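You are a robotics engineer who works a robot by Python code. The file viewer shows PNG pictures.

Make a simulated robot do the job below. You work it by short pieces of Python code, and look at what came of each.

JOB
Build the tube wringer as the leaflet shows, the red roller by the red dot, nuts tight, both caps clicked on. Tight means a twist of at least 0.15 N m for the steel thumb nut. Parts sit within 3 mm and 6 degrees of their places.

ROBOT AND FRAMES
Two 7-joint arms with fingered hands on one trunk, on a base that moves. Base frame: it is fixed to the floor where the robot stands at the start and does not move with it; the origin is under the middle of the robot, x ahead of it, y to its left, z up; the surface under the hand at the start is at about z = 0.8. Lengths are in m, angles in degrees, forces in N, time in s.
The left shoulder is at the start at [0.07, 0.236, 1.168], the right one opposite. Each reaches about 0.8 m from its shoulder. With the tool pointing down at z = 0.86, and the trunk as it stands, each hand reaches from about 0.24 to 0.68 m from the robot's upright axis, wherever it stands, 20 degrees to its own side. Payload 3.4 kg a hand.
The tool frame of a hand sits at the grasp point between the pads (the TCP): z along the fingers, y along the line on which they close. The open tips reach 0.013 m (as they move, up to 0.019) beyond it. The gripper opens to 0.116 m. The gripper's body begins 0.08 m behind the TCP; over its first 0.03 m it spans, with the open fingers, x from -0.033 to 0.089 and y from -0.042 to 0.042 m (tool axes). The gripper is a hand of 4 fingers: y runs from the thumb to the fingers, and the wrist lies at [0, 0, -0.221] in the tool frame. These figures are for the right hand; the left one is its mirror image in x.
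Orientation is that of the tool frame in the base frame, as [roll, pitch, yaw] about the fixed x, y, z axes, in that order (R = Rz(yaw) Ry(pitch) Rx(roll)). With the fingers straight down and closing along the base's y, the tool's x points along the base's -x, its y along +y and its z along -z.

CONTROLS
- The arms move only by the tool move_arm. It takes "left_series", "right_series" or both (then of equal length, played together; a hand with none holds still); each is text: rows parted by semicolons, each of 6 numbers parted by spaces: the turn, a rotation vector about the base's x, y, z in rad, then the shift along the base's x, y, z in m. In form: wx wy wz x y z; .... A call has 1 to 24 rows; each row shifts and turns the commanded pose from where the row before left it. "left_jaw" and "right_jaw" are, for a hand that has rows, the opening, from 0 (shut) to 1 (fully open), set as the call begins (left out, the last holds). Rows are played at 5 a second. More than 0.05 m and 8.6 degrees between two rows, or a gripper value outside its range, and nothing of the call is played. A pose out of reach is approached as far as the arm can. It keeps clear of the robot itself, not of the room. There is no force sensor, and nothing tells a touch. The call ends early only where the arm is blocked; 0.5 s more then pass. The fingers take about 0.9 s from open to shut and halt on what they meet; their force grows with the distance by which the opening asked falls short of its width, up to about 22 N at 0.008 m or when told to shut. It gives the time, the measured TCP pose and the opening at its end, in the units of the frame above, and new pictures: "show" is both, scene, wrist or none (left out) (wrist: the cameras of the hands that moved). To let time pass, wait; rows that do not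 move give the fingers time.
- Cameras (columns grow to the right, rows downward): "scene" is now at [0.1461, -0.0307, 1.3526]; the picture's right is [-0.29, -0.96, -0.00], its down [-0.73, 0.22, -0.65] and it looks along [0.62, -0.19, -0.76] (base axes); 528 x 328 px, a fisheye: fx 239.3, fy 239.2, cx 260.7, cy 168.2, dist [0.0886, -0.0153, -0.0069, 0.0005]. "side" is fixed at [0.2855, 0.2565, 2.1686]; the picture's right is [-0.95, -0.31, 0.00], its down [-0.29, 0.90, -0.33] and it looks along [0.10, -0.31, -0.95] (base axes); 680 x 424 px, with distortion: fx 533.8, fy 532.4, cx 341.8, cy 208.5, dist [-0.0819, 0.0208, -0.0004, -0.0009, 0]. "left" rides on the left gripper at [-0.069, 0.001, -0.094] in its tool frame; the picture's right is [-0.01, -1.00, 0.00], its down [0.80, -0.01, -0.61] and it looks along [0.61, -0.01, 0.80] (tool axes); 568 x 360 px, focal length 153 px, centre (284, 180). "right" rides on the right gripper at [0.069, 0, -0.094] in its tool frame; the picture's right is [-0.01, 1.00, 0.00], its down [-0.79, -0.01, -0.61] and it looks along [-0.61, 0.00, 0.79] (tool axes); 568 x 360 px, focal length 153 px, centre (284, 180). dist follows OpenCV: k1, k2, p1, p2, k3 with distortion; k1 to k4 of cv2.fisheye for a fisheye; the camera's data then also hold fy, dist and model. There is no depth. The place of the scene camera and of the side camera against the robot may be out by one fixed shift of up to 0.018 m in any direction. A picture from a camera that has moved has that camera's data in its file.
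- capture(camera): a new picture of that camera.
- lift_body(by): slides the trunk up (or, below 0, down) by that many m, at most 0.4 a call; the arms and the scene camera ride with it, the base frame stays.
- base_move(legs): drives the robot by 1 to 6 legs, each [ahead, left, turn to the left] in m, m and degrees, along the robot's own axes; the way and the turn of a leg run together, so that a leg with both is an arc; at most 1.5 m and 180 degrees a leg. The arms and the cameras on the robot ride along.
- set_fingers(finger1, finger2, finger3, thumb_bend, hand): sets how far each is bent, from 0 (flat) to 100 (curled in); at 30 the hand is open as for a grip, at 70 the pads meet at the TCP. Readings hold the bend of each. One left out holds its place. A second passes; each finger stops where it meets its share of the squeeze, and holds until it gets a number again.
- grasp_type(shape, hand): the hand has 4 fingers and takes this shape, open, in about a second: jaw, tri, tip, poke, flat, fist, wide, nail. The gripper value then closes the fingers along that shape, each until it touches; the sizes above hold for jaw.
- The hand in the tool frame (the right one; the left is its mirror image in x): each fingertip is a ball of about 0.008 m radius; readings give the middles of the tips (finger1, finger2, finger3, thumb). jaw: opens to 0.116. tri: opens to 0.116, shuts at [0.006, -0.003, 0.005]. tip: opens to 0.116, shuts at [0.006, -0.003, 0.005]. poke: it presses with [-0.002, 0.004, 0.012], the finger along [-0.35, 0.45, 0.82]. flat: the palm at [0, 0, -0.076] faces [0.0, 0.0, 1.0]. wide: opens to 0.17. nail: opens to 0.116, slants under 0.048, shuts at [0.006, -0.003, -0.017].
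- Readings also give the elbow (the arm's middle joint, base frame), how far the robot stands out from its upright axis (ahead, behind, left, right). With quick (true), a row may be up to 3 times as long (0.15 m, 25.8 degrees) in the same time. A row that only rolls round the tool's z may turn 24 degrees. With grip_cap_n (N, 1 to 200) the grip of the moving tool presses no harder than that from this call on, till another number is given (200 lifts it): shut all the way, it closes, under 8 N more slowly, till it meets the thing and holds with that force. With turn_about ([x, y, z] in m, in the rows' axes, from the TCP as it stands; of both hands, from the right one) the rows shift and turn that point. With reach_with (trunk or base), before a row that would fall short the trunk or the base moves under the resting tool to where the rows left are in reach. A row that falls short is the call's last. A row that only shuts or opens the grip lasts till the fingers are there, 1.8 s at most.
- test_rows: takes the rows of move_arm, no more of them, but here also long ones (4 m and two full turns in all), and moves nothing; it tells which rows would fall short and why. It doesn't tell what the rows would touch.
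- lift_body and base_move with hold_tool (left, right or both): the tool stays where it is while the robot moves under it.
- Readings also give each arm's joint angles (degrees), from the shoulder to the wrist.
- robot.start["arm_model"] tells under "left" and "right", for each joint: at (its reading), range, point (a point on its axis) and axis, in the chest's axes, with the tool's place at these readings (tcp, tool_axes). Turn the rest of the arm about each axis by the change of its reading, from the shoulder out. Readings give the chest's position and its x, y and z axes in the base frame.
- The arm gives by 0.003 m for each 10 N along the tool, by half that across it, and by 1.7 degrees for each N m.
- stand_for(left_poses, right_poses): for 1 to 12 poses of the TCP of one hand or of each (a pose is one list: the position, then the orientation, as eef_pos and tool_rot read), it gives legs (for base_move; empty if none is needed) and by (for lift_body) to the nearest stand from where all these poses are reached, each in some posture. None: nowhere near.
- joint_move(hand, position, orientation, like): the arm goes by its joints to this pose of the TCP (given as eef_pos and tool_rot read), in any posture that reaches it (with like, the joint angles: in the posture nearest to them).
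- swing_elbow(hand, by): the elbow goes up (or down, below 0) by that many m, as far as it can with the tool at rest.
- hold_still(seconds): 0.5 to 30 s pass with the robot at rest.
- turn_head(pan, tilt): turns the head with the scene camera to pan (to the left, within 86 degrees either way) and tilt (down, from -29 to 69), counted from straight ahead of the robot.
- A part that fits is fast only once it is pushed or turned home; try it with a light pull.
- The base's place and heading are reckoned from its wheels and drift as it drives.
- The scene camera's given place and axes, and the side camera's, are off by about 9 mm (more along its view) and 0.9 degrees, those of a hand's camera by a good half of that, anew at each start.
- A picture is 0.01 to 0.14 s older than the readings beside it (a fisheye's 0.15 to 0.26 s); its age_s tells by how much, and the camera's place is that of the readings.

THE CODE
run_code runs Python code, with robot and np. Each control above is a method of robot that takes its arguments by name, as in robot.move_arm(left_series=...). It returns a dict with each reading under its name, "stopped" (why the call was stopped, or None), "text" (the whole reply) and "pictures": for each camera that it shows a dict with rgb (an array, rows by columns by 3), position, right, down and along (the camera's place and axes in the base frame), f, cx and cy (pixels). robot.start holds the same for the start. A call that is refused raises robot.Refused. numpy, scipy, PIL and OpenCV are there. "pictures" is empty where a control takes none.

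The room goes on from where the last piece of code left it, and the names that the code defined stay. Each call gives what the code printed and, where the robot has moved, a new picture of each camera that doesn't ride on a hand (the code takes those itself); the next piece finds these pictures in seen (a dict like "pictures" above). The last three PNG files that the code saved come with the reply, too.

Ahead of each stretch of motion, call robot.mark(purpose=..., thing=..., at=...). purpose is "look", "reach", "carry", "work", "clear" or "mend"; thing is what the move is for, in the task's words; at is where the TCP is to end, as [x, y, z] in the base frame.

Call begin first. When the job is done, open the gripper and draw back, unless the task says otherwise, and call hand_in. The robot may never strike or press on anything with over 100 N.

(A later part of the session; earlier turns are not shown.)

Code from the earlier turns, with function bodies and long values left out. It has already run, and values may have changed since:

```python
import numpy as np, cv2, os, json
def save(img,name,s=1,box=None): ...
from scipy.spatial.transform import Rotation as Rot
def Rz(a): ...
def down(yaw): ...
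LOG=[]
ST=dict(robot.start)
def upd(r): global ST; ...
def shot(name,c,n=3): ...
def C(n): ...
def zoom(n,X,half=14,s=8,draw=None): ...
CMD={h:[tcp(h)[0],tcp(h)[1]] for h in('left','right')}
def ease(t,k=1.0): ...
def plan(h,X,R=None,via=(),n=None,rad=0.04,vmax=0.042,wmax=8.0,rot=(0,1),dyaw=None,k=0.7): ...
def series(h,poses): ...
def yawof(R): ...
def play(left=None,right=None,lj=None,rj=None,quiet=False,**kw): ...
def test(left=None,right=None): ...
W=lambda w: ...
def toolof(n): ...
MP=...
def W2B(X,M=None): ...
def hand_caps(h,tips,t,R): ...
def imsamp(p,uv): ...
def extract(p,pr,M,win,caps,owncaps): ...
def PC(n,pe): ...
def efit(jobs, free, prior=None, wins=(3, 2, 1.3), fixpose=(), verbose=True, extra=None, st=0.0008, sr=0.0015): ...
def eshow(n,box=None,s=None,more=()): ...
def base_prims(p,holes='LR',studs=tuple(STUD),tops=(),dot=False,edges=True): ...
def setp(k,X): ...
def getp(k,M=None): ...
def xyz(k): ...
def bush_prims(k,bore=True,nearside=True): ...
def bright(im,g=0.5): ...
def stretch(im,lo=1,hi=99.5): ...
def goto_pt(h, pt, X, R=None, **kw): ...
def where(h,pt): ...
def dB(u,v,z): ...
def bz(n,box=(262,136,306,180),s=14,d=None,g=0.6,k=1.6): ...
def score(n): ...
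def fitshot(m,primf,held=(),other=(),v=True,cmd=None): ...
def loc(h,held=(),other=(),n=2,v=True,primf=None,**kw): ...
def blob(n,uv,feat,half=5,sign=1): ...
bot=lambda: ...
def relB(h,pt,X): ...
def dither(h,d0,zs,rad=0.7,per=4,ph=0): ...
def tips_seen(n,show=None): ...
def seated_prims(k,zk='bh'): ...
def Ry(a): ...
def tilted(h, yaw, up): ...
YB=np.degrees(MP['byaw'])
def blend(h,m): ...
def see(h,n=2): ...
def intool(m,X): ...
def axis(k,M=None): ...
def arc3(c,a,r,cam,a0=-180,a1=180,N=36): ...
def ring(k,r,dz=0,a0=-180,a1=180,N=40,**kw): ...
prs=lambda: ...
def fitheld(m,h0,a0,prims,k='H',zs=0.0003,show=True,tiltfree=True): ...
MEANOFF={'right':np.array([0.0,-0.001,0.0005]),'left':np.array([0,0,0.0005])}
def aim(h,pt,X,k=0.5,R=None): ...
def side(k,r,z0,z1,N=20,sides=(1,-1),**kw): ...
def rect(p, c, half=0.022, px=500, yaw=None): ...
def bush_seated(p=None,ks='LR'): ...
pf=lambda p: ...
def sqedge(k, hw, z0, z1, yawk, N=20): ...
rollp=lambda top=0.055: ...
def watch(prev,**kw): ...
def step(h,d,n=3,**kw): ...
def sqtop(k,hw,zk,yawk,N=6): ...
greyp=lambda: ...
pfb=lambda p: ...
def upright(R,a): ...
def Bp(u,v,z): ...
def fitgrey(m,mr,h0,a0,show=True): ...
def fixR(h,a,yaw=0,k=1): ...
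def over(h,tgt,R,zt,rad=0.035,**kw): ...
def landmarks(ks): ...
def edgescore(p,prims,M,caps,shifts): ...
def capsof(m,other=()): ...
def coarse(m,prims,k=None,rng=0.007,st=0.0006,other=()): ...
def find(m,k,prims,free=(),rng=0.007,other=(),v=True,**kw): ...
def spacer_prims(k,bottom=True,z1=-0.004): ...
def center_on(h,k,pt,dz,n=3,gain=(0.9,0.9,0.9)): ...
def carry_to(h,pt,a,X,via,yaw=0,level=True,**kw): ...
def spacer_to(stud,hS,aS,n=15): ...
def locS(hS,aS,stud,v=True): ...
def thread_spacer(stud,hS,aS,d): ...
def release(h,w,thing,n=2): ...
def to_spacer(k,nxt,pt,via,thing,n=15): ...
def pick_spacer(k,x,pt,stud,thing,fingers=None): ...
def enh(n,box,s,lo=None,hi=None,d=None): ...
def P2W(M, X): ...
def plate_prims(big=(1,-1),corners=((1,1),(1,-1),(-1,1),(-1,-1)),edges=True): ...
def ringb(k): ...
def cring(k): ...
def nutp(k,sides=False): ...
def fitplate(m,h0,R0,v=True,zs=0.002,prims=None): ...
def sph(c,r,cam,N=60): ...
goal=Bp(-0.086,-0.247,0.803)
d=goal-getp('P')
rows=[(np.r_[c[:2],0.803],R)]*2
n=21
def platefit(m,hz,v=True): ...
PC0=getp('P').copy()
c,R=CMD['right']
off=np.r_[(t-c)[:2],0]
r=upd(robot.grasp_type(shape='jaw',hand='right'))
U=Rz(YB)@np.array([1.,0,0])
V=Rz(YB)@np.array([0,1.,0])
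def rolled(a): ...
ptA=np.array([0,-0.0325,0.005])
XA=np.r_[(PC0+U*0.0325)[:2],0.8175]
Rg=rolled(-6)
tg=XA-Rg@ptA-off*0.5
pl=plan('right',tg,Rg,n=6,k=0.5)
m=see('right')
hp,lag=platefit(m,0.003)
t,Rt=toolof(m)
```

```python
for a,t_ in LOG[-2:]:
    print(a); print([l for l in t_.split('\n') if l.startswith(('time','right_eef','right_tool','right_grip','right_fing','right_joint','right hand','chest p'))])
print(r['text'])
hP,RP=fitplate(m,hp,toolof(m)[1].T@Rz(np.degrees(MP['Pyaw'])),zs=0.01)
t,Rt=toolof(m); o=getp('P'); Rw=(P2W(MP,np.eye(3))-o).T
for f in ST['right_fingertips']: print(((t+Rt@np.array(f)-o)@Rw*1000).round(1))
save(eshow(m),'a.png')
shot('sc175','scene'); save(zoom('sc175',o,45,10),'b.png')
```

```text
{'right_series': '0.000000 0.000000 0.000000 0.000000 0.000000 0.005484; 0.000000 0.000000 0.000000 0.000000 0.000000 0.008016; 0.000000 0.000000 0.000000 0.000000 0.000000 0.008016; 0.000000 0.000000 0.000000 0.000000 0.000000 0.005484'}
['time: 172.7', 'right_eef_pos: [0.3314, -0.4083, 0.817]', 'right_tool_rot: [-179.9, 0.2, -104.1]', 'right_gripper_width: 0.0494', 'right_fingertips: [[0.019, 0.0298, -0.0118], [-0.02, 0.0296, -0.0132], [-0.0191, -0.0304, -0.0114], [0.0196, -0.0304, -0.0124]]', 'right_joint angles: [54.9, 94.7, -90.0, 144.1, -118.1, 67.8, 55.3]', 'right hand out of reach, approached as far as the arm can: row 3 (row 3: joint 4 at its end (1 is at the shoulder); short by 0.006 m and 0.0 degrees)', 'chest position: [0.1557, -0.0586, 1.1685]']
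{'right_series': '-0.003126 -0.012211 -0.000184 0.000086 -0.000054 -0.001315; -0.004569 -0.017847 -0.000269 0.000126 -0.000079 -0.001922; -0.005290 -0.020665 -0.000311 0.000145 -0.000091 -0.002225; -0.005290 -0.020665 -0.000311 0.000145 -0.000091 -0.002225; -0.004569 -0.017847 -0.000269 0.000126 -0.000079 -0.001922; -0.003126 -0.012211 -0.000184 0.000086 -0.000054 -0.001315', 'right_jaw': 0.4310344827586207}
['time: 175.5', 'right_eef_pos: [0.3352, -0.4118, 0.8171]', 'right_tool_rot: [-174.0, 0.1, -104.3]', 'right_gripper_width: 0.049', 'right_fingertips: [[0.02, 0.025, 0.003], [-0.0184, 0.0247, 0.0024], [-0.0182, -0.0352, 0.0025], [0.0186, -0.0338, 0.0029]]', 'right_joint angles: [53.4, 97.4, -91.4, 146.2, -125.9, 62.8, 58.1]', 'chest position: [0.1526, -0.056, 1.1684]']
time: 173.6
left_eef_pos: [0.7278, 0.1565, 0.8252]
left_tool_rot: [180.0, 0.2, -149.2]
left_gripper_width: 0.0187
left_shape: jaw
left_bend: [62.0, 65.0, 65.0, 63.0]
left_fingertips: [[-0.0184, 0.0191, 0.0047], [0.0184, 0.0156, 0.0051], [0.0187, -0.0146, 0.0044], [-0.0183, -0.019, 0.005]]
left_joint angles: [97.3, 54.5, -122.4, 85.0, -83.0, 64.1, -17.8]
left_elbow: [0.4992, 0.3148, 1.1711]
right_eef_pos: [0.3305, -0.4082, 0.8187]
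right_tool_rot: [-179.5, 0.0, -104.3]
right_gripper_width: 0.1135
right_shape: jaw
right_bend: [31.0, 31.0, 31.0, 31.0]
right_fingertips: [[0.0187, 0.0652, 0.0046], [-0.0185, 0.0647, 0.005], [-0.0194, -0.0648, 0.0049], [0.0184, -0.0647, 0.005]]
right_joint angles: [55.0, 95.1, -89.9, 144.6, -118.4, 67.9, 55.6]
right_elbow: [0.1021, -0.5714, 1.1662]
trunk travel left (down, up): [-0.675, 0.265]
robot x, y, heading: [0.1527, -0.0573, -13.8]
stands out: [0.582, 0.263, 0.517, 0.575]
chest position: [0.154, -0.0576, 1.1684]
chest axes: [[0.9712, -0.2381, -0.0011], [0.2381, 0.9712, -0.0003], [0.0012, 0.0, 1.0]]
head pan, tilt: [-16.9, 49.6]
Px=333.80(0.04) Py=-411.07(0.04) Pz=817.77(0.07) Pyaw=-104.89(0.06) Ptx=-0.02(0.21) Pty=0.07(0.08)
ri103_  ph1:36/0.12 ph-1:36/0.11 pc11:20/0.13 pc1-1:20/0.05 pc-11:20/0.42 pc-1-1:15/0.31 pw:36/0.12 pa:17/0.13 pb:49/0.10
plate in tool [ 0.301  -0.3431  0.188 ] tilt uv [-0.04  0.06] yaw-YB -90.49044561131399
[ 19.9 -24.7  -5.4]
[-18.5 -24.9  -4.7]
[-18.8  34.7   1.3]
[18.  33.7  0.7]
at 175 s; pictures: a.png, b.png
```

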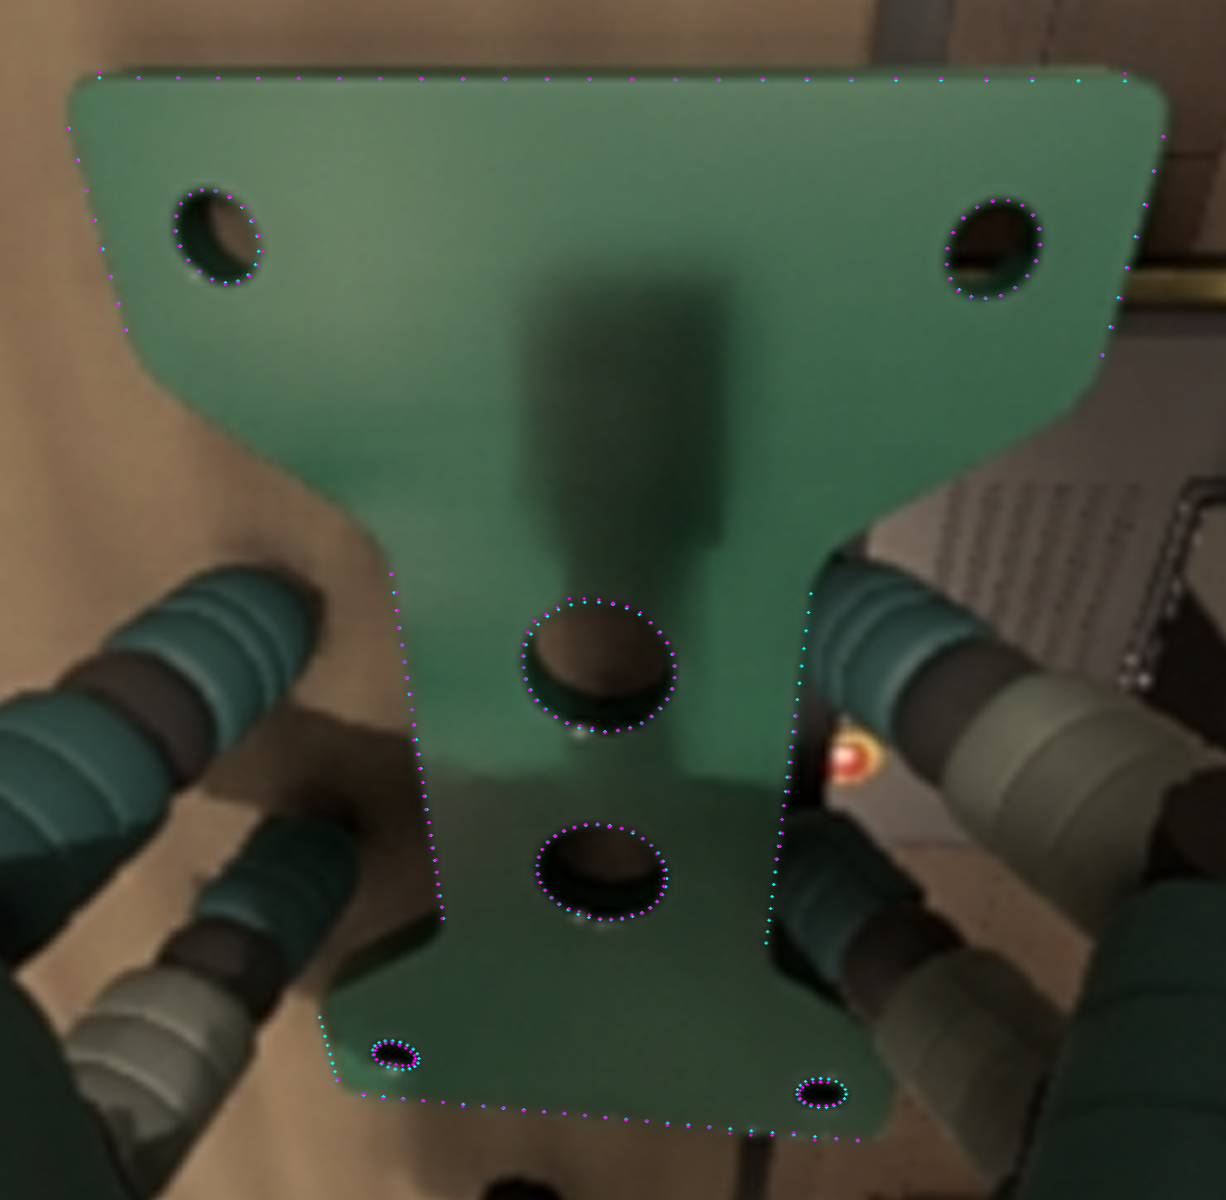

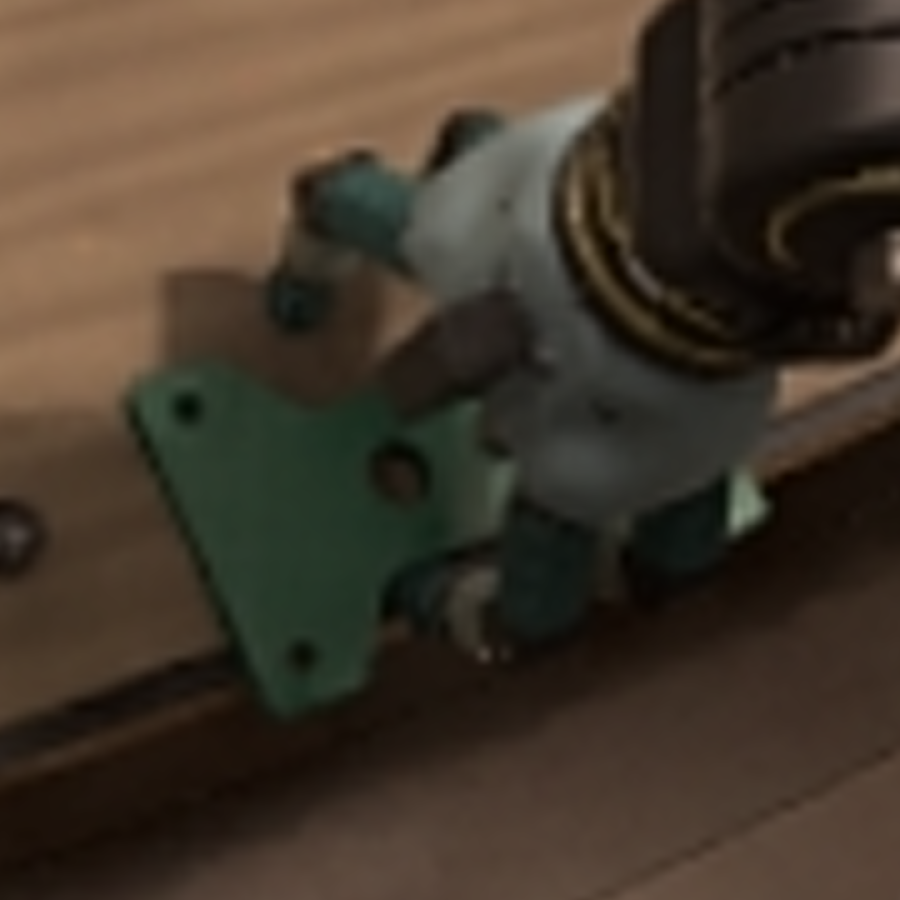

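```python
def readcmd(h):
    import re,ast
    P=[]
    rng=np.random.default_rng(0)
    for i in range(8):
        d=rng.uniform(0,0.001,3)
        tx=robot.test_rows(**{h+'_series':'0 0 0 %.6f %.6f %.6f'%tuple(d)})['text']
        l=[l for l in tx.split('\n') if 'fingertips at the last' in l]
        if i==0: print(tx)
        if l: P.append(np.array(ast.literal_eval(l[0].split(': ',1)[1]))-d)
    P=np.mean(P,0); F=np.array(ST[h+'_fingertips'])
    return P.mean(0)-CMD[h][1]@F.mean(0)
print(readcmd('right'),CMD['right'][0]); print(readcmd('left'),CMD['left'][0])
for a,t_ in LOG[-12:]:
    print([l for l in t_.split('\n') if l.startswith(('time','right_eef','chest p'))])
```

```text
every row is in reach
right fingertips at the last pose, as now bent (base frame): [[0.308, -0.424, 0.803], [0.317, -0.387, 0.804], [0.375, -0.402, 0.807], [0.365, -0.437, 0.807]]
[ 0.336  -0.411   0.8075] [ 0.3315 -0.4094  0.8191]
every row is in reach
left fingertips at the last pose, as now bent (base frame): [[0.736, 0.181, 0.819], [0.705, 0.159, 0.82], [0.72, 0.134, 0.82], [0.754, 0.15, 0.819]]
[0.728  0.1562 0.8241] [0.7302 0.1545 0.8258]
['time: 152.3', 'right_eef_pos: [0.377, -0.437, 0.8506]', 'chest position: [0.1559, -0.0587, 1.1682]']
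['time: 155.1', 'right_eef_pos: [0.3791, -0.4348, 0.8228]', 'chest position: [0.1537, -0.0567, 1.1684]']
['time: 156.6', 'right_eef_pos: [0.3793, -0.4356, 0.8235]', 'chest position: [0.1543, -0.0586, 1.1679]']
['time: 158.3', 'right_eef_pos: [0.379, -0.4357, 0.8344]', 'chest position: [0.1545, -0.059, 1.1679]']
['time: 161.4', 'right_eef_pos: [0.3808, -0.4349, 0.8336]', 'chest position: [0.1545, -0.0591, 1.1679]']
['time: 162.9', 'right_eef_pos: [0.3797, -0.4344, 0.8268]', 'chest position: [0.1546, -0.059, 1.1679]']
['time: 164.4', 'right_eef_pos: [0.3769, -0.4334, 0.8067]', 'chest position: [0.1549, -0.0572, 1.1676]']
['time: 165.9', 'right_eef_pos: [0.3781, -0.4337, 0.8065]', 'chest position: [0.1548, -0.0569, 1.1675]']
['time: 168.8', 'right_eef_pos: [0.3701, -0.4318, 0.8049]', 'chest position: [0.1557, -0.0582, 1.1685]']
['time: 171.6', 'right_eef_pos: [0.334, -0.4085, 0.8049]', 'chest position: [0.156, -0.058, 1.1685]']
['time: 172.7', 'right_eef_pos: [0.3314, -0.4083, 0.817]', 'chest position: [0.1557, -0.0586, 1.1685]']
['time: 175.5', 'right_eef_pos: [0.3352, -0.4118, 0.8171]', 'chest position: [0.1526, -0.056, 1.1684]']
at 175 s; pictures: scene, side
```

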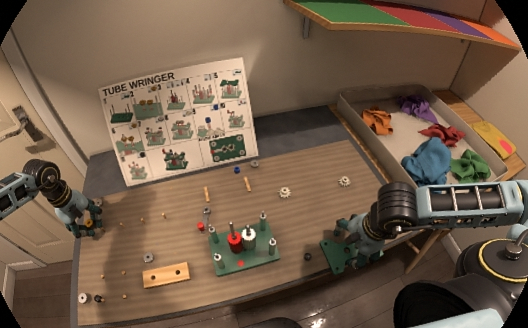

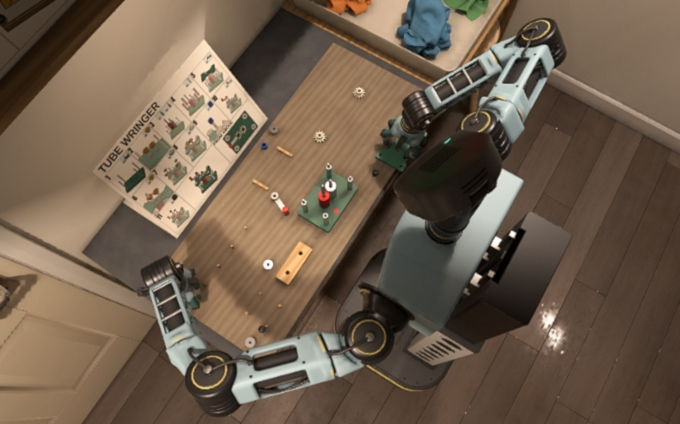

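```python
CMD['right'][0]=readcmd('right'); c,R=CMD['right']; print(c)
for dz,a in((0.007,-6),(0.007,-5),(0.007,-4.5),(0.008,-4),(0.006,-5)):
    tx=robot.test_rows(right_series=series('right',[(c+[0,0,dz],rolled(a))]))['text']; print(dz,a,tx.split('\n')[0])
```

```text
every row is in reach
right fingertips at the last pose, as now bent (base frame): [[0.308, -0.424, 0.803], [0.317, -0.387, 0.804], [0.375, -0.402, 0.807], [0.365, -0.437, 0.807]]
[ 0.336  -0.411   0.8075]
0.007 -6 right hand would fall short: row 1 (row 1: joint 4 at its end (1 is at the shoulder); short by 0.006 m and 0.0 degrees; the last pose is in reach with the trunk moved by 0.05 m; with reach_with the robot looks for a place from which the rows are in reach)
0.007 -5 every row is in reach
0.007 -4.5 every row is in reach
0.008 -4 every row is in reach
0.006 -5 every row is in reach
at 175 s; pictures: scene, side
```

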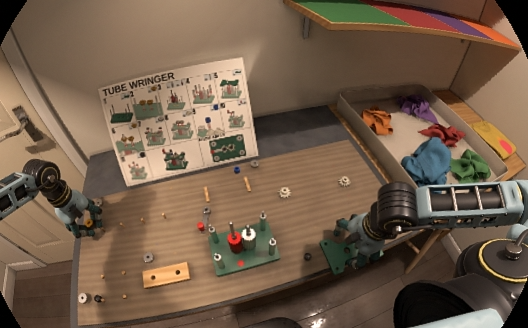

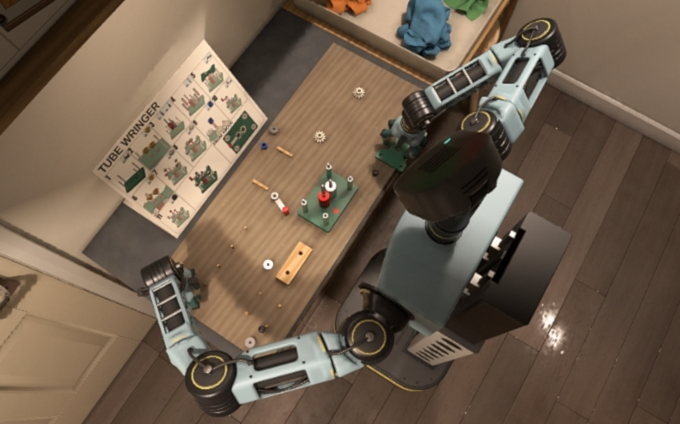

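```python
c,R=CMD['right']
pl=[(c+[0,0,0.004],rolled(-5.3)),(c+[0,0,0.0075],rolled(-4.8))]+[(c+[0,0,0.0075],rolled(-4.8))]*3
tx=robot.test_rows(right_series=series('right',pl))['text']; print(tx)
if tx.startswith('every'):
    play(right=pl,rj=W(0.040)); print(ST['right_fingertips'])
    def platestate(hp0,show='a.png',fresh=True):
        global m,hP,RP
        if fresh: m=see('right')
        t,Rt=toolof(m); setp('P',t+Rt@hp0); coarse(m,plate_prims(),'P',rng=0.006,st=0.0008)
        hP,RP=fitplate(m,intool(m,getp('P')),Rt.T@(P2W(MP,np.eye(3))-getp('P')).T,zs=0.01)
        o=getp('P'); Rw=(P2W(MP,np.eye(3))-o).T
        print('tips in plate',[((t+Rt@np.array(f)-o)@Rw*1000).round(1).tolist() for f in ST['right_fingertips']],'uv',(W2B(o)*1000).round(1))
        if show: save(eshow(m),show)
    platestate(hP)
```

```text
every row is in reach
right fingertips at the last pose, as now bent (base frame): [[0.307, -0.424, 0.811], [0.317, -0.387, 0.812], [0.375, -0.402, 0.814], [0.365, -0.438, 0.814]]
["right joints allow a turn about the tool's z of: [110.0, -220.0]"]
right t=177.1 [ 0.3362 -0.412   0.8204] yaw 75.8 err mm [ 0.2 -1.   5.4] deg [0.5 1.7 0.2] w 0.0423 q [54, 96, -90, 145, -121, 66, 56] chest z 1.1688
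[[0.019, 0.0248, 0.0042], [-0.0187, 0.0234, 0.005], [-0.0183, -0.0303, 0.0043], [0.0178, -0.0304, 0.0024]]
Px=338.19(0.05) Py=-411.49(0.04) Pz=815.16(0.08) Pyaw=-104.54(0.07) Ptx=-0.26(0.25) Pty=-0.25(0.09)
ri104_  ph1:36/0.11 ph-1:36/0.15 pc11:20/0.14 pc1-1:20/0.04 pc-11:16/0.39 pc-1-1:13/0.55 pw:25/0.21 pa:16/0.14 pb:50/0.22
plate in tool [-0.4728 -2.2096  2.8459] tilt uv [-0.19 -0.31] yaw-YB -90.13643511514405
tips in plate [[19.7, -26.8, -2.7], [-18.1, -25.6, -3.4], [-18.0, 28.0, -0.0], [18.1, 28.3, 1.8]] uv [ -79.1 -247.8   -9.2]
at 177 s; pictures: scene, side, a.png
```

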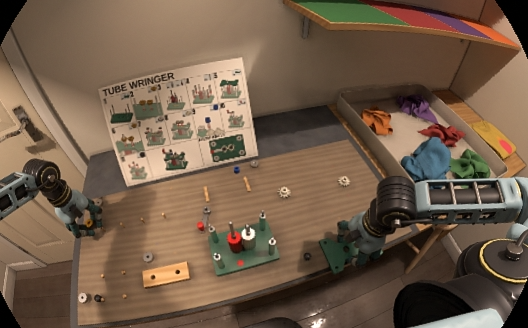

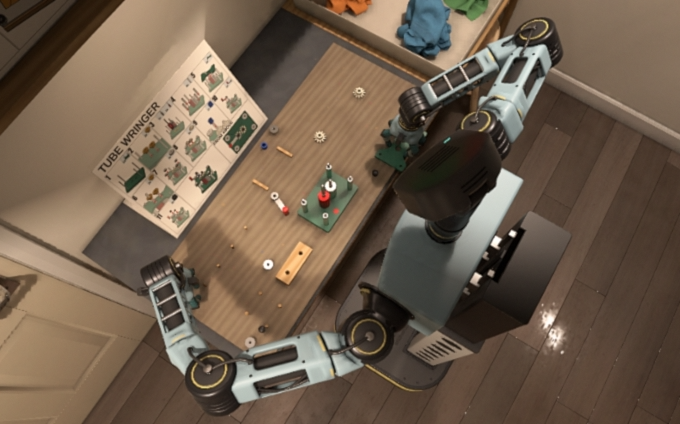

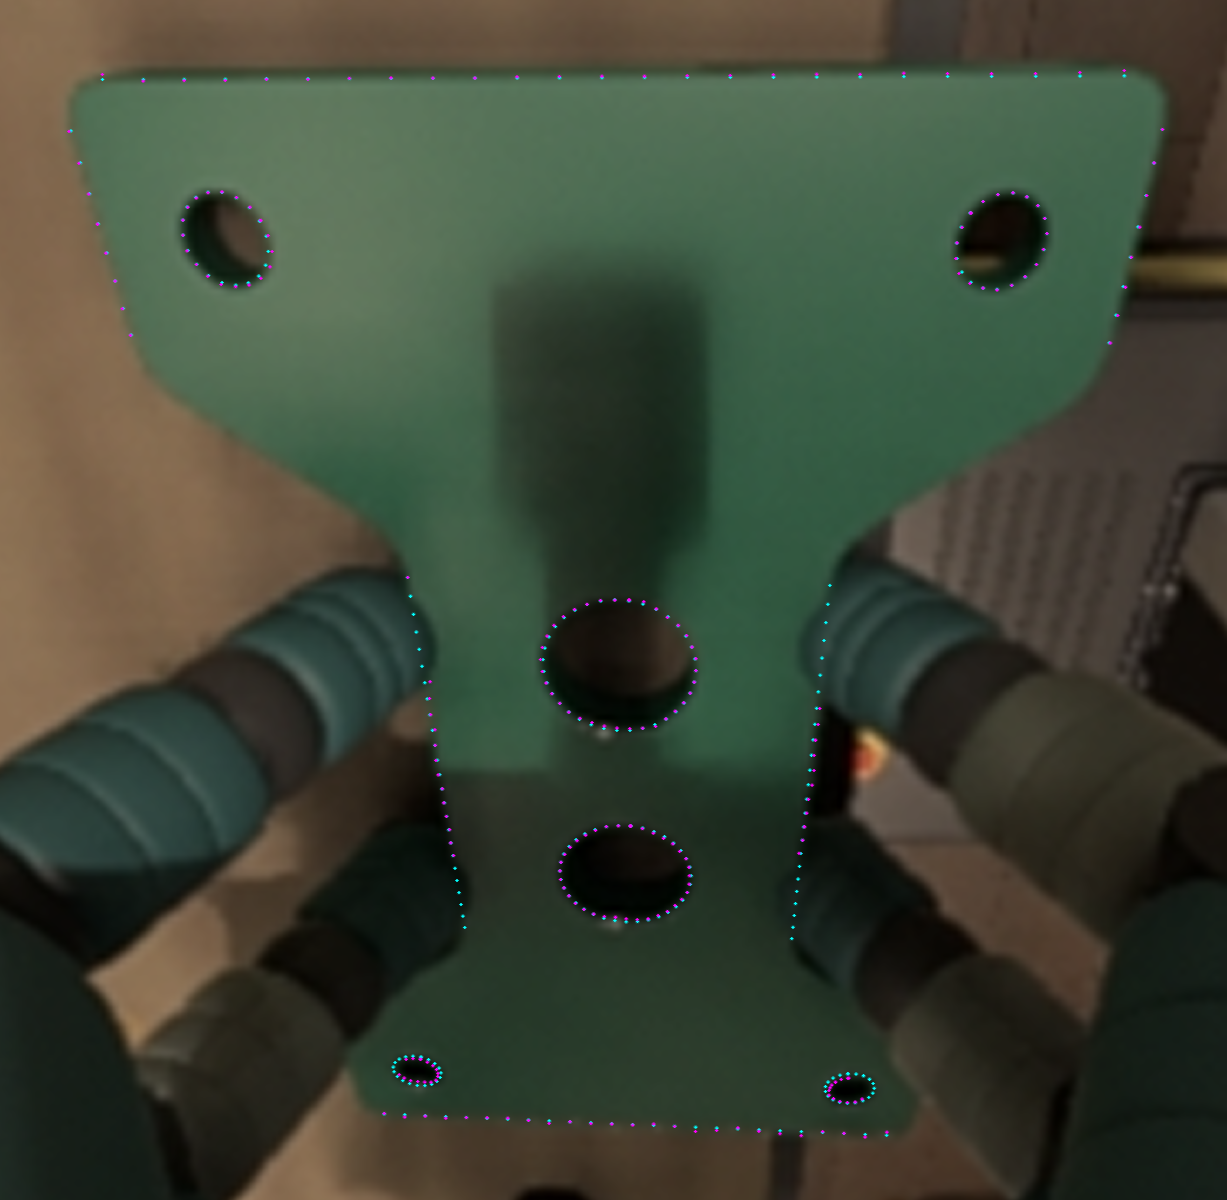

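```python
c,R=CMD['right']; ptA=np.array([0,-0.0303,0.0035]); XA=c+R@ptA
pl=[]
for i in range(1,6):
    e=ease(i/5,0.5); Rr=Rot.from_rotvec(V*np.radians(14*e)).as_matrix()@R; pl.append((XA+[0,0,0.001*e]-Rr@ptA,Rr))
robot.mark(purpose='mend',thing='top plate',at=pl[-1][0].tolist())
tx=robot.test_rows(right_series=series('right',pl))['text']; print(tx)
if tx.startswith('every'):
    play(right=pl); print(ST['right_fingertips'])
    a=Rot.from_rotvec(V*np.radians(11)).as_matrix()@np.array([0,0,1.]); MP.update(Ptx=a[0]/a[2],Pty=a[1]/a[2])
    platestate(hP+[0,0,-0.001])
    save(C(m)['rgb'],'b.png',2)
```

```text
every row is in reach
right fingertips at the last pose, as now bent (base frame): [[0.308, -0.424, 0.825], [0.318, -0.388, 0.824], [0.37, -0.401, 0.814], [0.361, -0.437, 0.815]]
["right joints allow a turn about the tool's z of: [120.0, -220.0]"]
right t=178.6 [ 0.3386 -0.4116  0.8295] yaw 75.6 err mm [ 1.5 -0.4  6.2] deg [0.5 1.6 0. ] w 0.0424 q [58, 88, -85, 136, -103, 79, 50] chest z 1.1685
[[0.0188, 0.0244, 0.0046], [-0.0187, 0.0234, 0.005], [-0.0183, -0.0309, 0.0039], [0.0189, -0.0311, 0.004]]
Px=340.10(0.05) Py=-411.76(0.05) Pz=823.20(0.09) Pyaw=-104.53(0.07) Ptx=11.71(0.25) Pty=-2.98(0.10)
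ri105_  ph1:36/0.10 ph-1:36/0.16 pc11:20/0.21 pc1-1:17/0.34 pc-11:16/0.51 pc-1-1:15/0.26 pw:27/0.19 pa:16/0.12 pb:47/0.13
plate in tool [-0.4957 -3.0012  2.5716] tilt uv [11.82  0.03] yaw-YB -90.13156251272754
tips in plate [[19.4, -27.3, -2.5], [-18.1, -26.4, -2.9], [-17.9, 27.9, -0.8], [19.3, 28.2, -1.0]] uv [ -77.2 -247.6   -1.2]
at 179 s; pictures: scene, side, a.png, b.png
```

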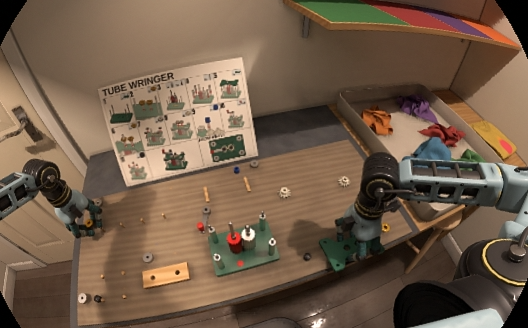

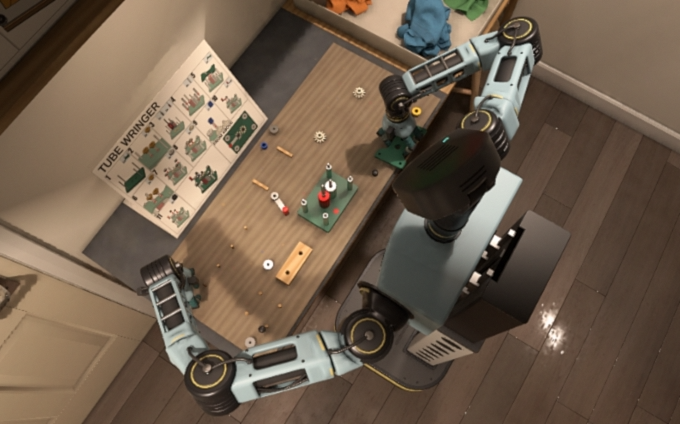

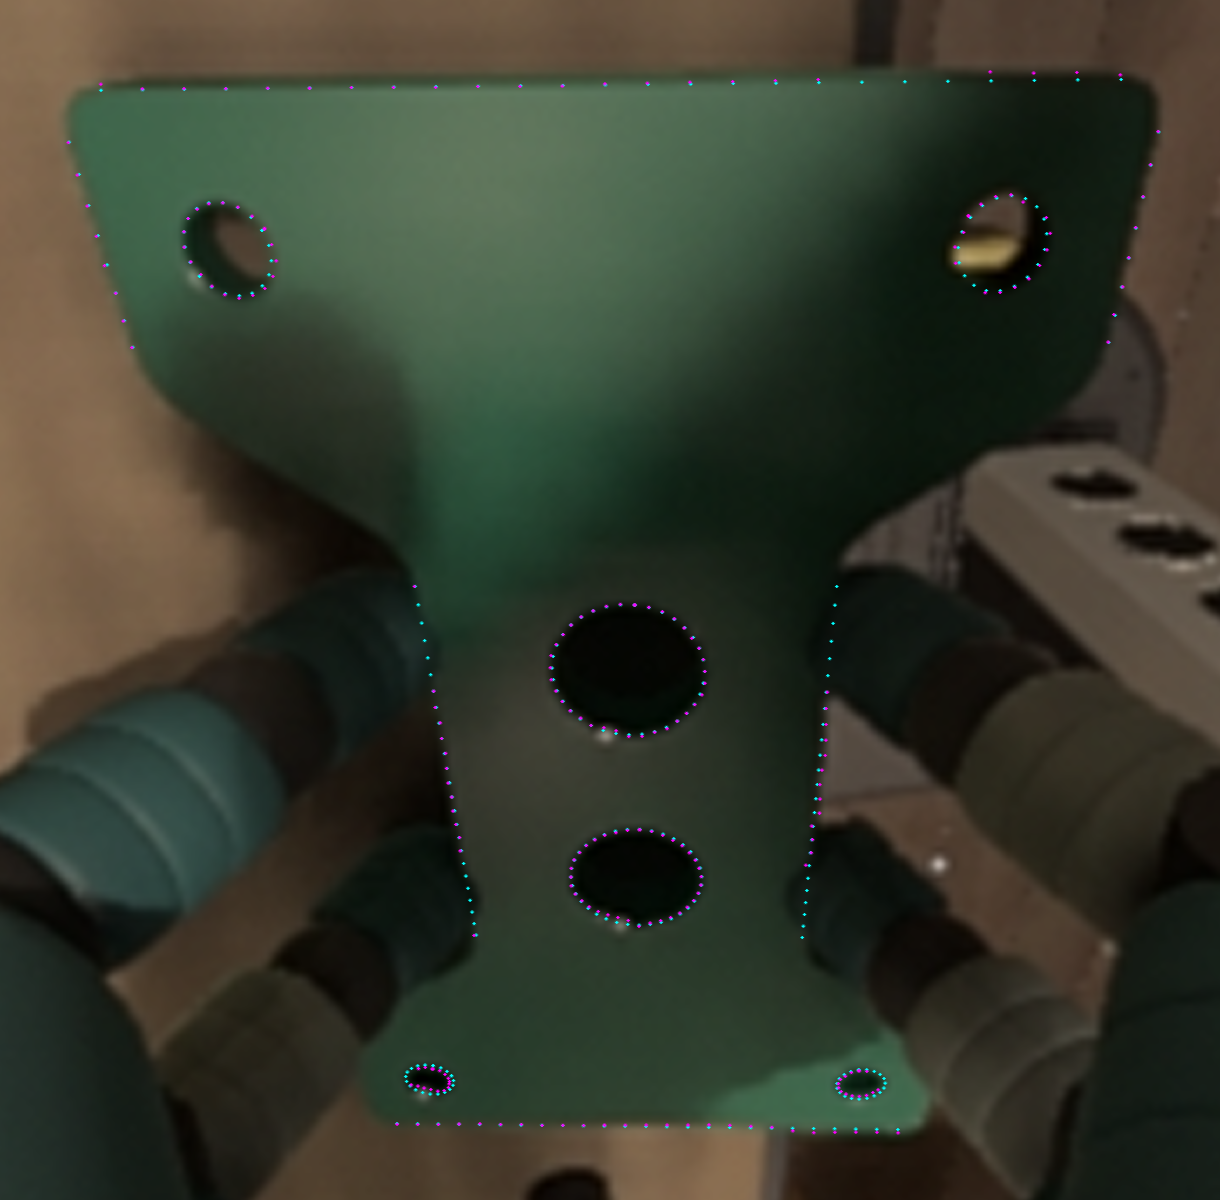

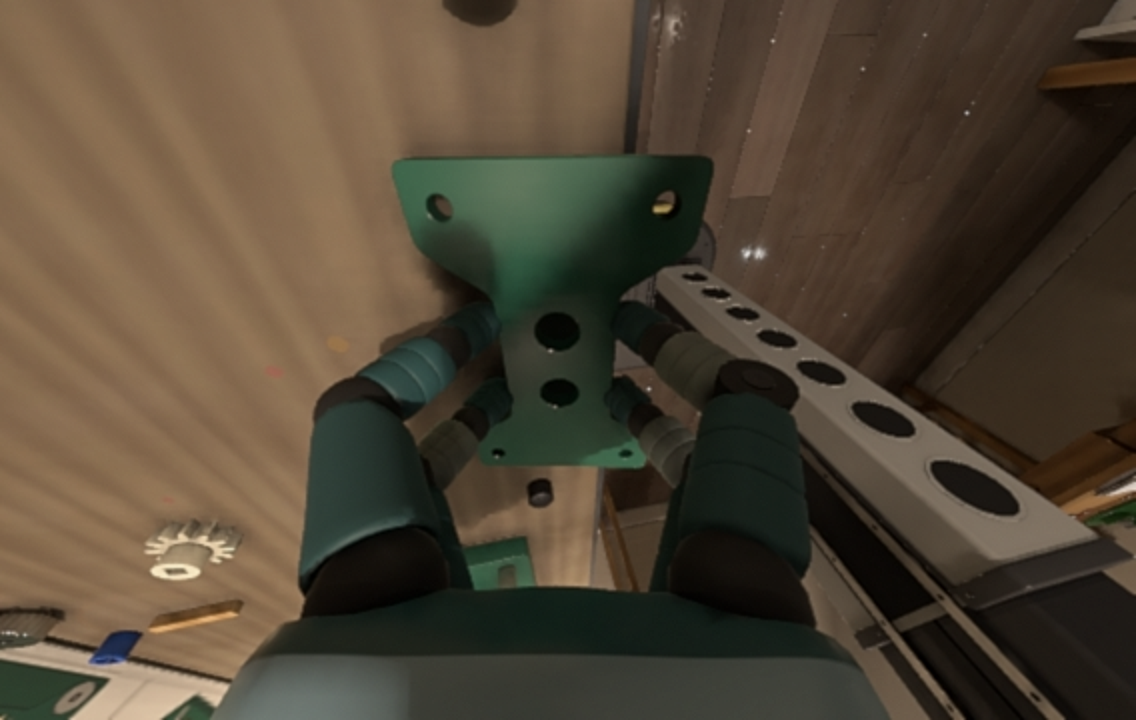

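```python
c,R=CMD['right']; ptA=np.array([0,-0.031,0.004]); XA=c+R@ptA
pl=[]
for i in range(1,4):
    e=ease(i/3,0.5); Rr=Rot.from_rotvec(V*np.radians(7*e)).as_matrix()@R; pl.append((XA-Rr@ptA,Rr))
c1,R1=pl[-1]
Rl=Rot.from_rotvec(V*np.radians(-18.8)).as_matrix()@R1
CMD['right']=[c1,R1]
p2=plan('right',c1+U*0.03+[0,0,0.022],Rl,via=[c1+U*0.003+[0,0,0.018]],n=7,rad=0.012,rot=(0.25,1))
CMD['right']=[c,R]
pl=pl+p2
robot.mark(purpose='carry',thing='top plate',at=pl[-1][0].tolist())
tx=robot.test_rows(right_series=series('right',pl))['text']; print(tx)
if tx.startswith('every'):
    play(right=pl); print(ST['right_fingertips'])
    MP.update(Ptx=0,Pty=0)
    platestate(hP+[0,0,-0.001])
    save(C(m)['rgb'],'b.png',2); print(readcmd('right'),CMD['right'][0])
```

```text
every row is in reach
right fingertips at the last pose, as now bent (base frame): [[0.34, -0.432, 0.844], [0.349, -0.395, 0.845], [0.402, -0.409, 0.846], [0.393, -0.446, 0.845]]
["right joints allow a turn about the tool's z of: [120.0, -220.0]"]
right t=181.2 [ 0.3684 -0.4203  0.8494] yaw 75.8 err mm [ 0.9 -1.3  0.5] deg [0.7 2.4 0.2] w 0.0423 q [59, 92, -82, 140, -108, 74, 51] chest z 1.1688
[[0.0193, 0.023, 0.004], [-0.0194, 0.0232, 0.005], [-0.0189, -0.0308, 0.0045], [0.0189, -0.0311, 0.004]]
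Px=371.71(0.05) Py=-420.46(0.04) Pz=846.30(0.08) Pyaw=-104.36(0.07) Ptx=1.47(0.23) Pty=-0.06(0.08)
ri106_  ph1:34/0.13 ph-1:36/0.14 pc11:20/0.10 pc1-1:19/0.08 pc-11:14/0.43 pc-1-1:15/0.43 pw:23/0.13 pa:16/0.19 pb:48/0.14
plate in tool [-0.4742 -3.7669  2.935 ] tilt uv [1.44 0.31] yaw-YB -89.96178791000405
tips in plate [[19.8, -26.7, -1.9], [-18.9, -27.0, -2.6], [-18.5, 27.0, -0.7], [19.3, 27.4, -0.5]] uv [ -44.4 -248.2   21.9]
every row is in reach
right fingertips at the last pose, as now bent (base frame): [[0.341, -0.432, 0.845], [0.351, -0.395, 0.845], [0.403, -0.409, 0.845], [0.393, -0.446, 0.845]]
[ 0.3674 -0.4198  0.8491] [ 0.3675 -0.419   0.8489]
at 181 s; pictures: scene, side, a.png, b.png
```

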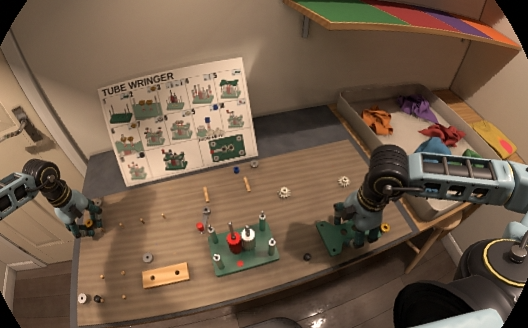

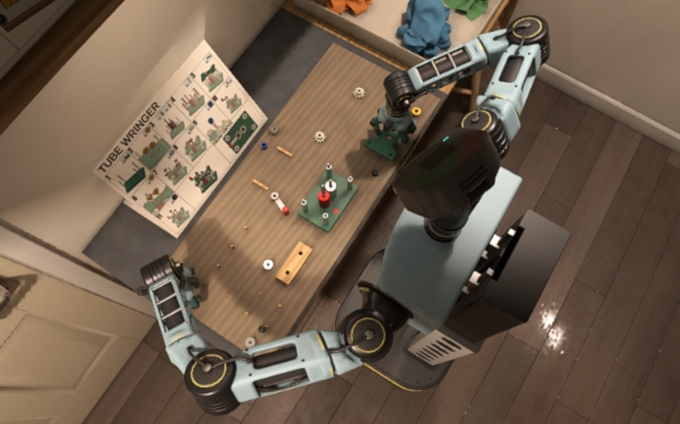

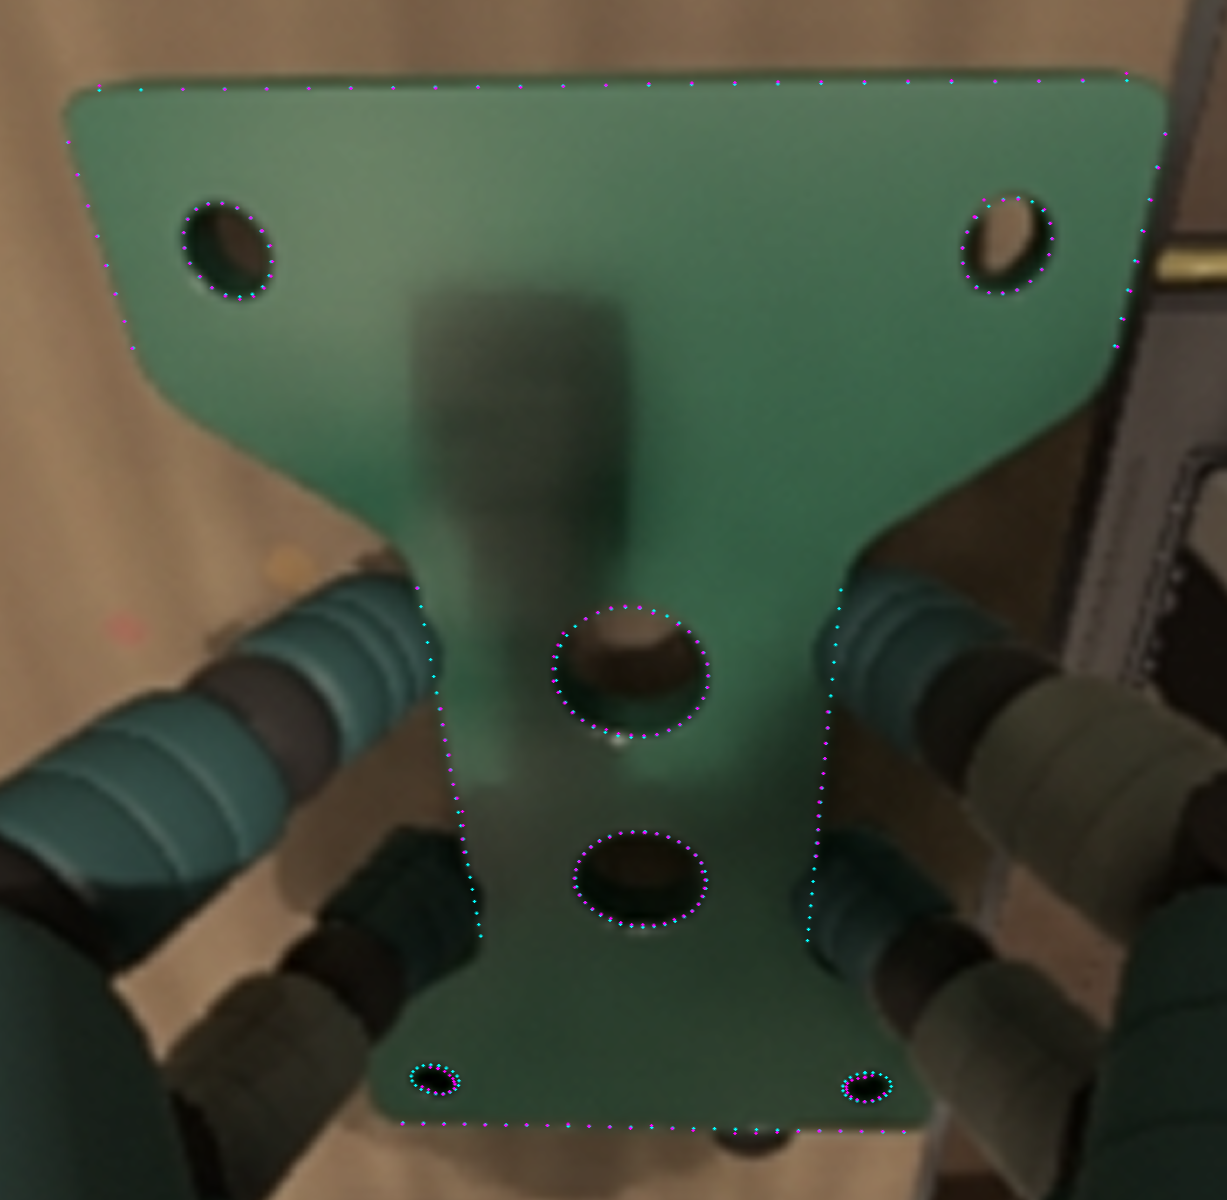

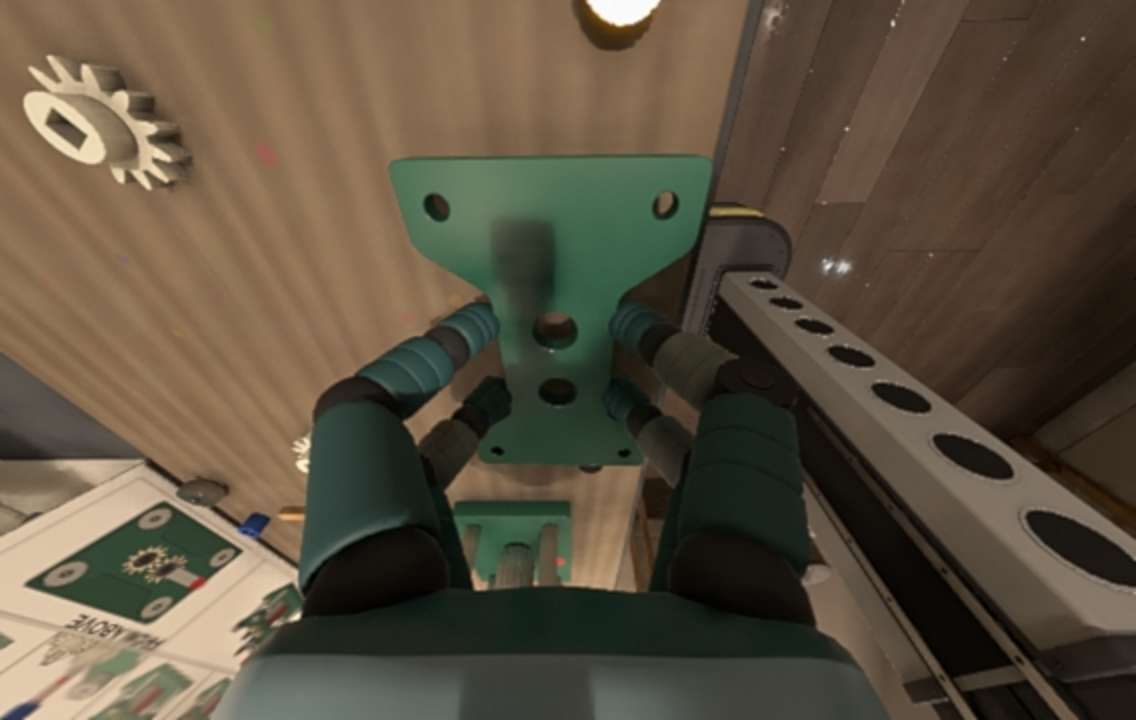

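```python
CMD['right'][1]=Rot.from_rotvec(np.radians([0.65,2.3,0.1])).as_matrix()@CMD['right'][1]
def armcmd(h,quiet=True):
    import io,contextlib
    with contextlib.redirect_stdout(io.StringIO()): return readcmd(h)
c=CMD['left'][0]
robot.mark(purpose='carry',thing='bushing',at=(c+[0,0,0.035]).tolist())
h0,R0=hP.copy(),RP.copy()
play(left=plan('left',c+[0,0,0.035],n=4,k=0.5)); print(ST['left_fingertips'])
platestate(hP,show=None)
def topz(h,R,y): return (h[2]-(y-h[1])*R[1,2]/R[2,2])*1000
print('B',topz(h0,R0,0.023),topz(hP,RP,0.023),'A',topz(h0,R0,-0.031),topz(hP,RP,-0.031))
m2=see('left'); hD,aD=fitheld(m2,np.array([-0.0188,-0.0003,0.0047]),np.array([0,0,-1.]),cring('H'),zs=0.001)
save(eshow(m2),'a.png'); print(armcmd('left'),CMD['left'][0])
```

```text
["left joints allow a turn about the tool's z of: [150.0, -190.0]"]
left t=182.5 [0.7284 0.1573 0.8587] yaw 30.8 err mm [-1.8  2.8 -2.1] deg [ 0.1 -0.   0.2] w 0.0179 q [101, 57, -121, 88, -83, 69, -18] chest z 1.1688
[[-0.0193, 0.0178, 0.0047], [0.0194, 0.0149, 0.0046], [0.0201, -0.0147, 0.0041], [-0.0189, -0.0184, 0.0049]]
Px=371.77(0.05) Py=-420.35(0.04) Pz=846.31(0.08) Pyaw=-104.33(0.07) Ptx=1.47(0.22) Pty=-0.15(0.08)
ri107_  ph1:35/0.15 ph-1:36/0.13 pc11:20/0.11 pc1-1:19/0.09 pc-11:14/0.44 pc-1-1:15/0.39 pw:23/0.13 pa:16/0.19 pb:48/0.14
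plate in tool [-0.4678 -3.7652  2.9283] tilt uv [1.46 0.22] yaw-YB -89.92358359356663
tips in plate [[19.8, -26.7, -2.0], [-18.9, -27.0, -2.6], [-18.5, 27.0, -0.7], [19.3, 27.4, -0.5]] uv [ -44.4 -248.1   22. ]
B 2.2500813824820485 2.2167708352234734 A 3.631939606080591 3.65230021304458
Hx=745.76(0.31) Hy=165.15(0.21) Hz=855.25(0.80) Htx=-0.85(1.32) Hty=0.41(1.31)
le108_  H_ofr:24/0.10 H_ofb:40/0.41
in tool [-19.1   -0.16   4.59] tilt uv [-0.9  0.2]
[0.7284 0.1561 0.8593] [0.7302 0.1545 0.8608]
at 183 s; pictures: scene, side, a.png
```

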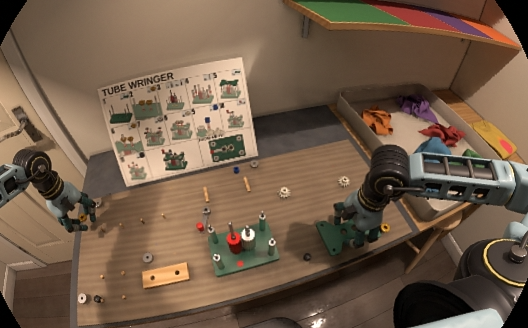

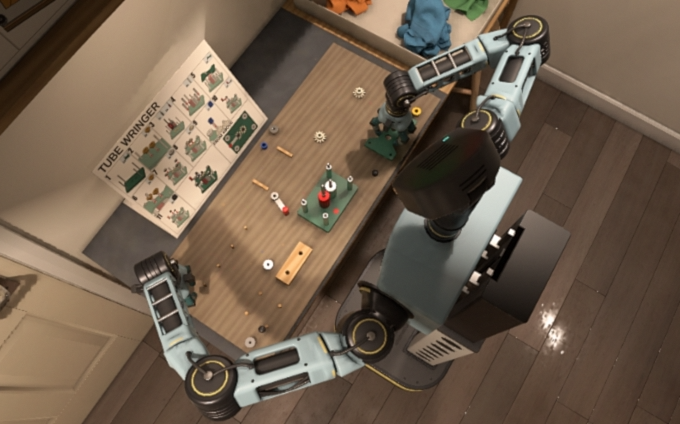

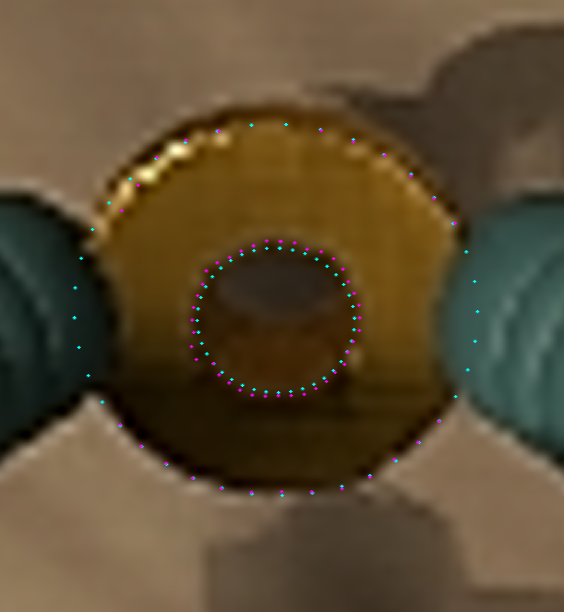

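```python
CMD['left'][0]=armcmd('left'); MEANOFF['left']=np.zeros(3); MEANOFF['right']=np.array([0.0005,-0.0005,0])
aP=RP[:,2]
X=Bp(0,0,0.974)
pr=carry_to('right',hP,aP,X,via=[Bp(-0.005,-0.20,0.984)],yaw=YB-90-np.degrees(MP['Pyaw']),rad=0.06,n=14)
tl=Bp(-0.045,0.15,0.985)
pl=plan('left',tl,down(YB+5),via=[np.r_[CMD['left'][0][:2]+[-0.03,-0.02],0.97]],rad=0.06,n=14)
for p_,R_ in pr: print((W2B(p_+R_@hP)*1000).round(0),end=' ')
robot.mark(purpose='carry',thing='top plate',at=pr[-1][0].tolist())
test(left=pl,right=pr)
```

```text
[ -42. -244.   31.] [ -38. -239.   47.] [ -32. -232.   67.] [ -25. -224.   90.] [ -18. -214.  117.] [ -11. -195.  141.] [  -6. -167.  154.] [  -4. -135.  156.] [  -3. -104.  155.] [ -2. -75. 153.] [ -2. -49. 152.] [ -1. -27. 151.] [ -1. -10. 150.] [ -1.   0. 150.] every row is in reach
left fingertips at the last pose, as now bent (base frame): [[0.492, -0.02, 0.98], [0.454, -0.017, 0.981], [0.449, -0.047, 0.981], [0.486, -0.056, 0.98]]
right fingertips at the last pose, as now bent (base frame): [[0.445, -0.203, 0.973], [0.455, -0.167, 0.972], [0.507, -0.18, 0.973], [0.498, -0.217, 0.974]]
at 183 s; pictures: scene, side
```

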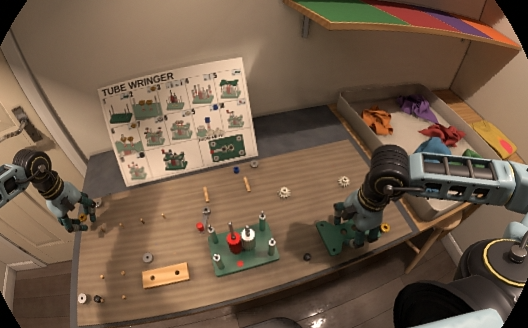

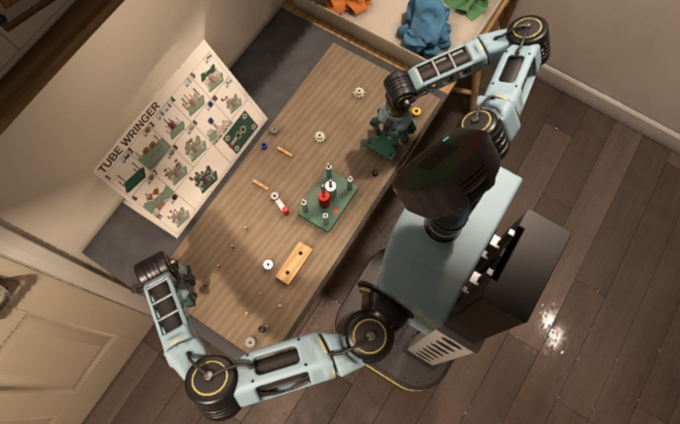

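```python
play(left=pl,right=pr)
platestate(hP,show=None)
m2=see('left'); save(C(m2)['rgb'],'a.png',2); save(C(m)['rgb'],'b.png',2)
```

```text
["left joints allow a turn about the tool's z of: [180.0, -210.0]", "right joints allow a turn about the tool's z of: [80.0, -260.0]"]
left t=186.1 [ 0.4708 -0.038   0.9843] yaw -9.2 err mm [ 0.6 -3.4 -0.7] deg [-0.3  0.   0.2] w 0.0179 q [118, 41, -106, 136, -74, 77, 5] chest z 1.1683
right t=186.1 [ 0.4727 -0.1921  0.9765] yaw 75.8 err mm [ 0.6 -1.9 -0.3] deg [0.1 0.2 0.2] w 0.0424 q [84, 32, -79, 124, -91, 99, 93] chest z 1.1683
Px=475.52(0.05) Py=-191.79(0.05) Pz=973.97(0.09) Pyaw=-104.59(0.08) Ptx=-1.65(0.25) Pty=0.36(0.10)
ri109_  ph1:33/0.16 ph-1:36/0.15 pc11:20/0.37 pc1-1:19/0.16 pc-11:15/0.53 pc-1-1:15/0.36 pw:23/0.26 pa:16/0.19 pb:43/0.22
plate in tool [-0.42   -3.3509  2.9999] tilt uv [-1.68 -0.06] yaw-YB -90.18765758357371
tips in plate [[19.3, -27.8, -1.5], [-18.8, -26.7, -1.8], [-18.7, 27.6, -0.8], [19.2, 27.8, -1.2]] uv [ -0.8  -0.9 149.6]
at 186 s; pictures: scene, side, a.png, b.png
```

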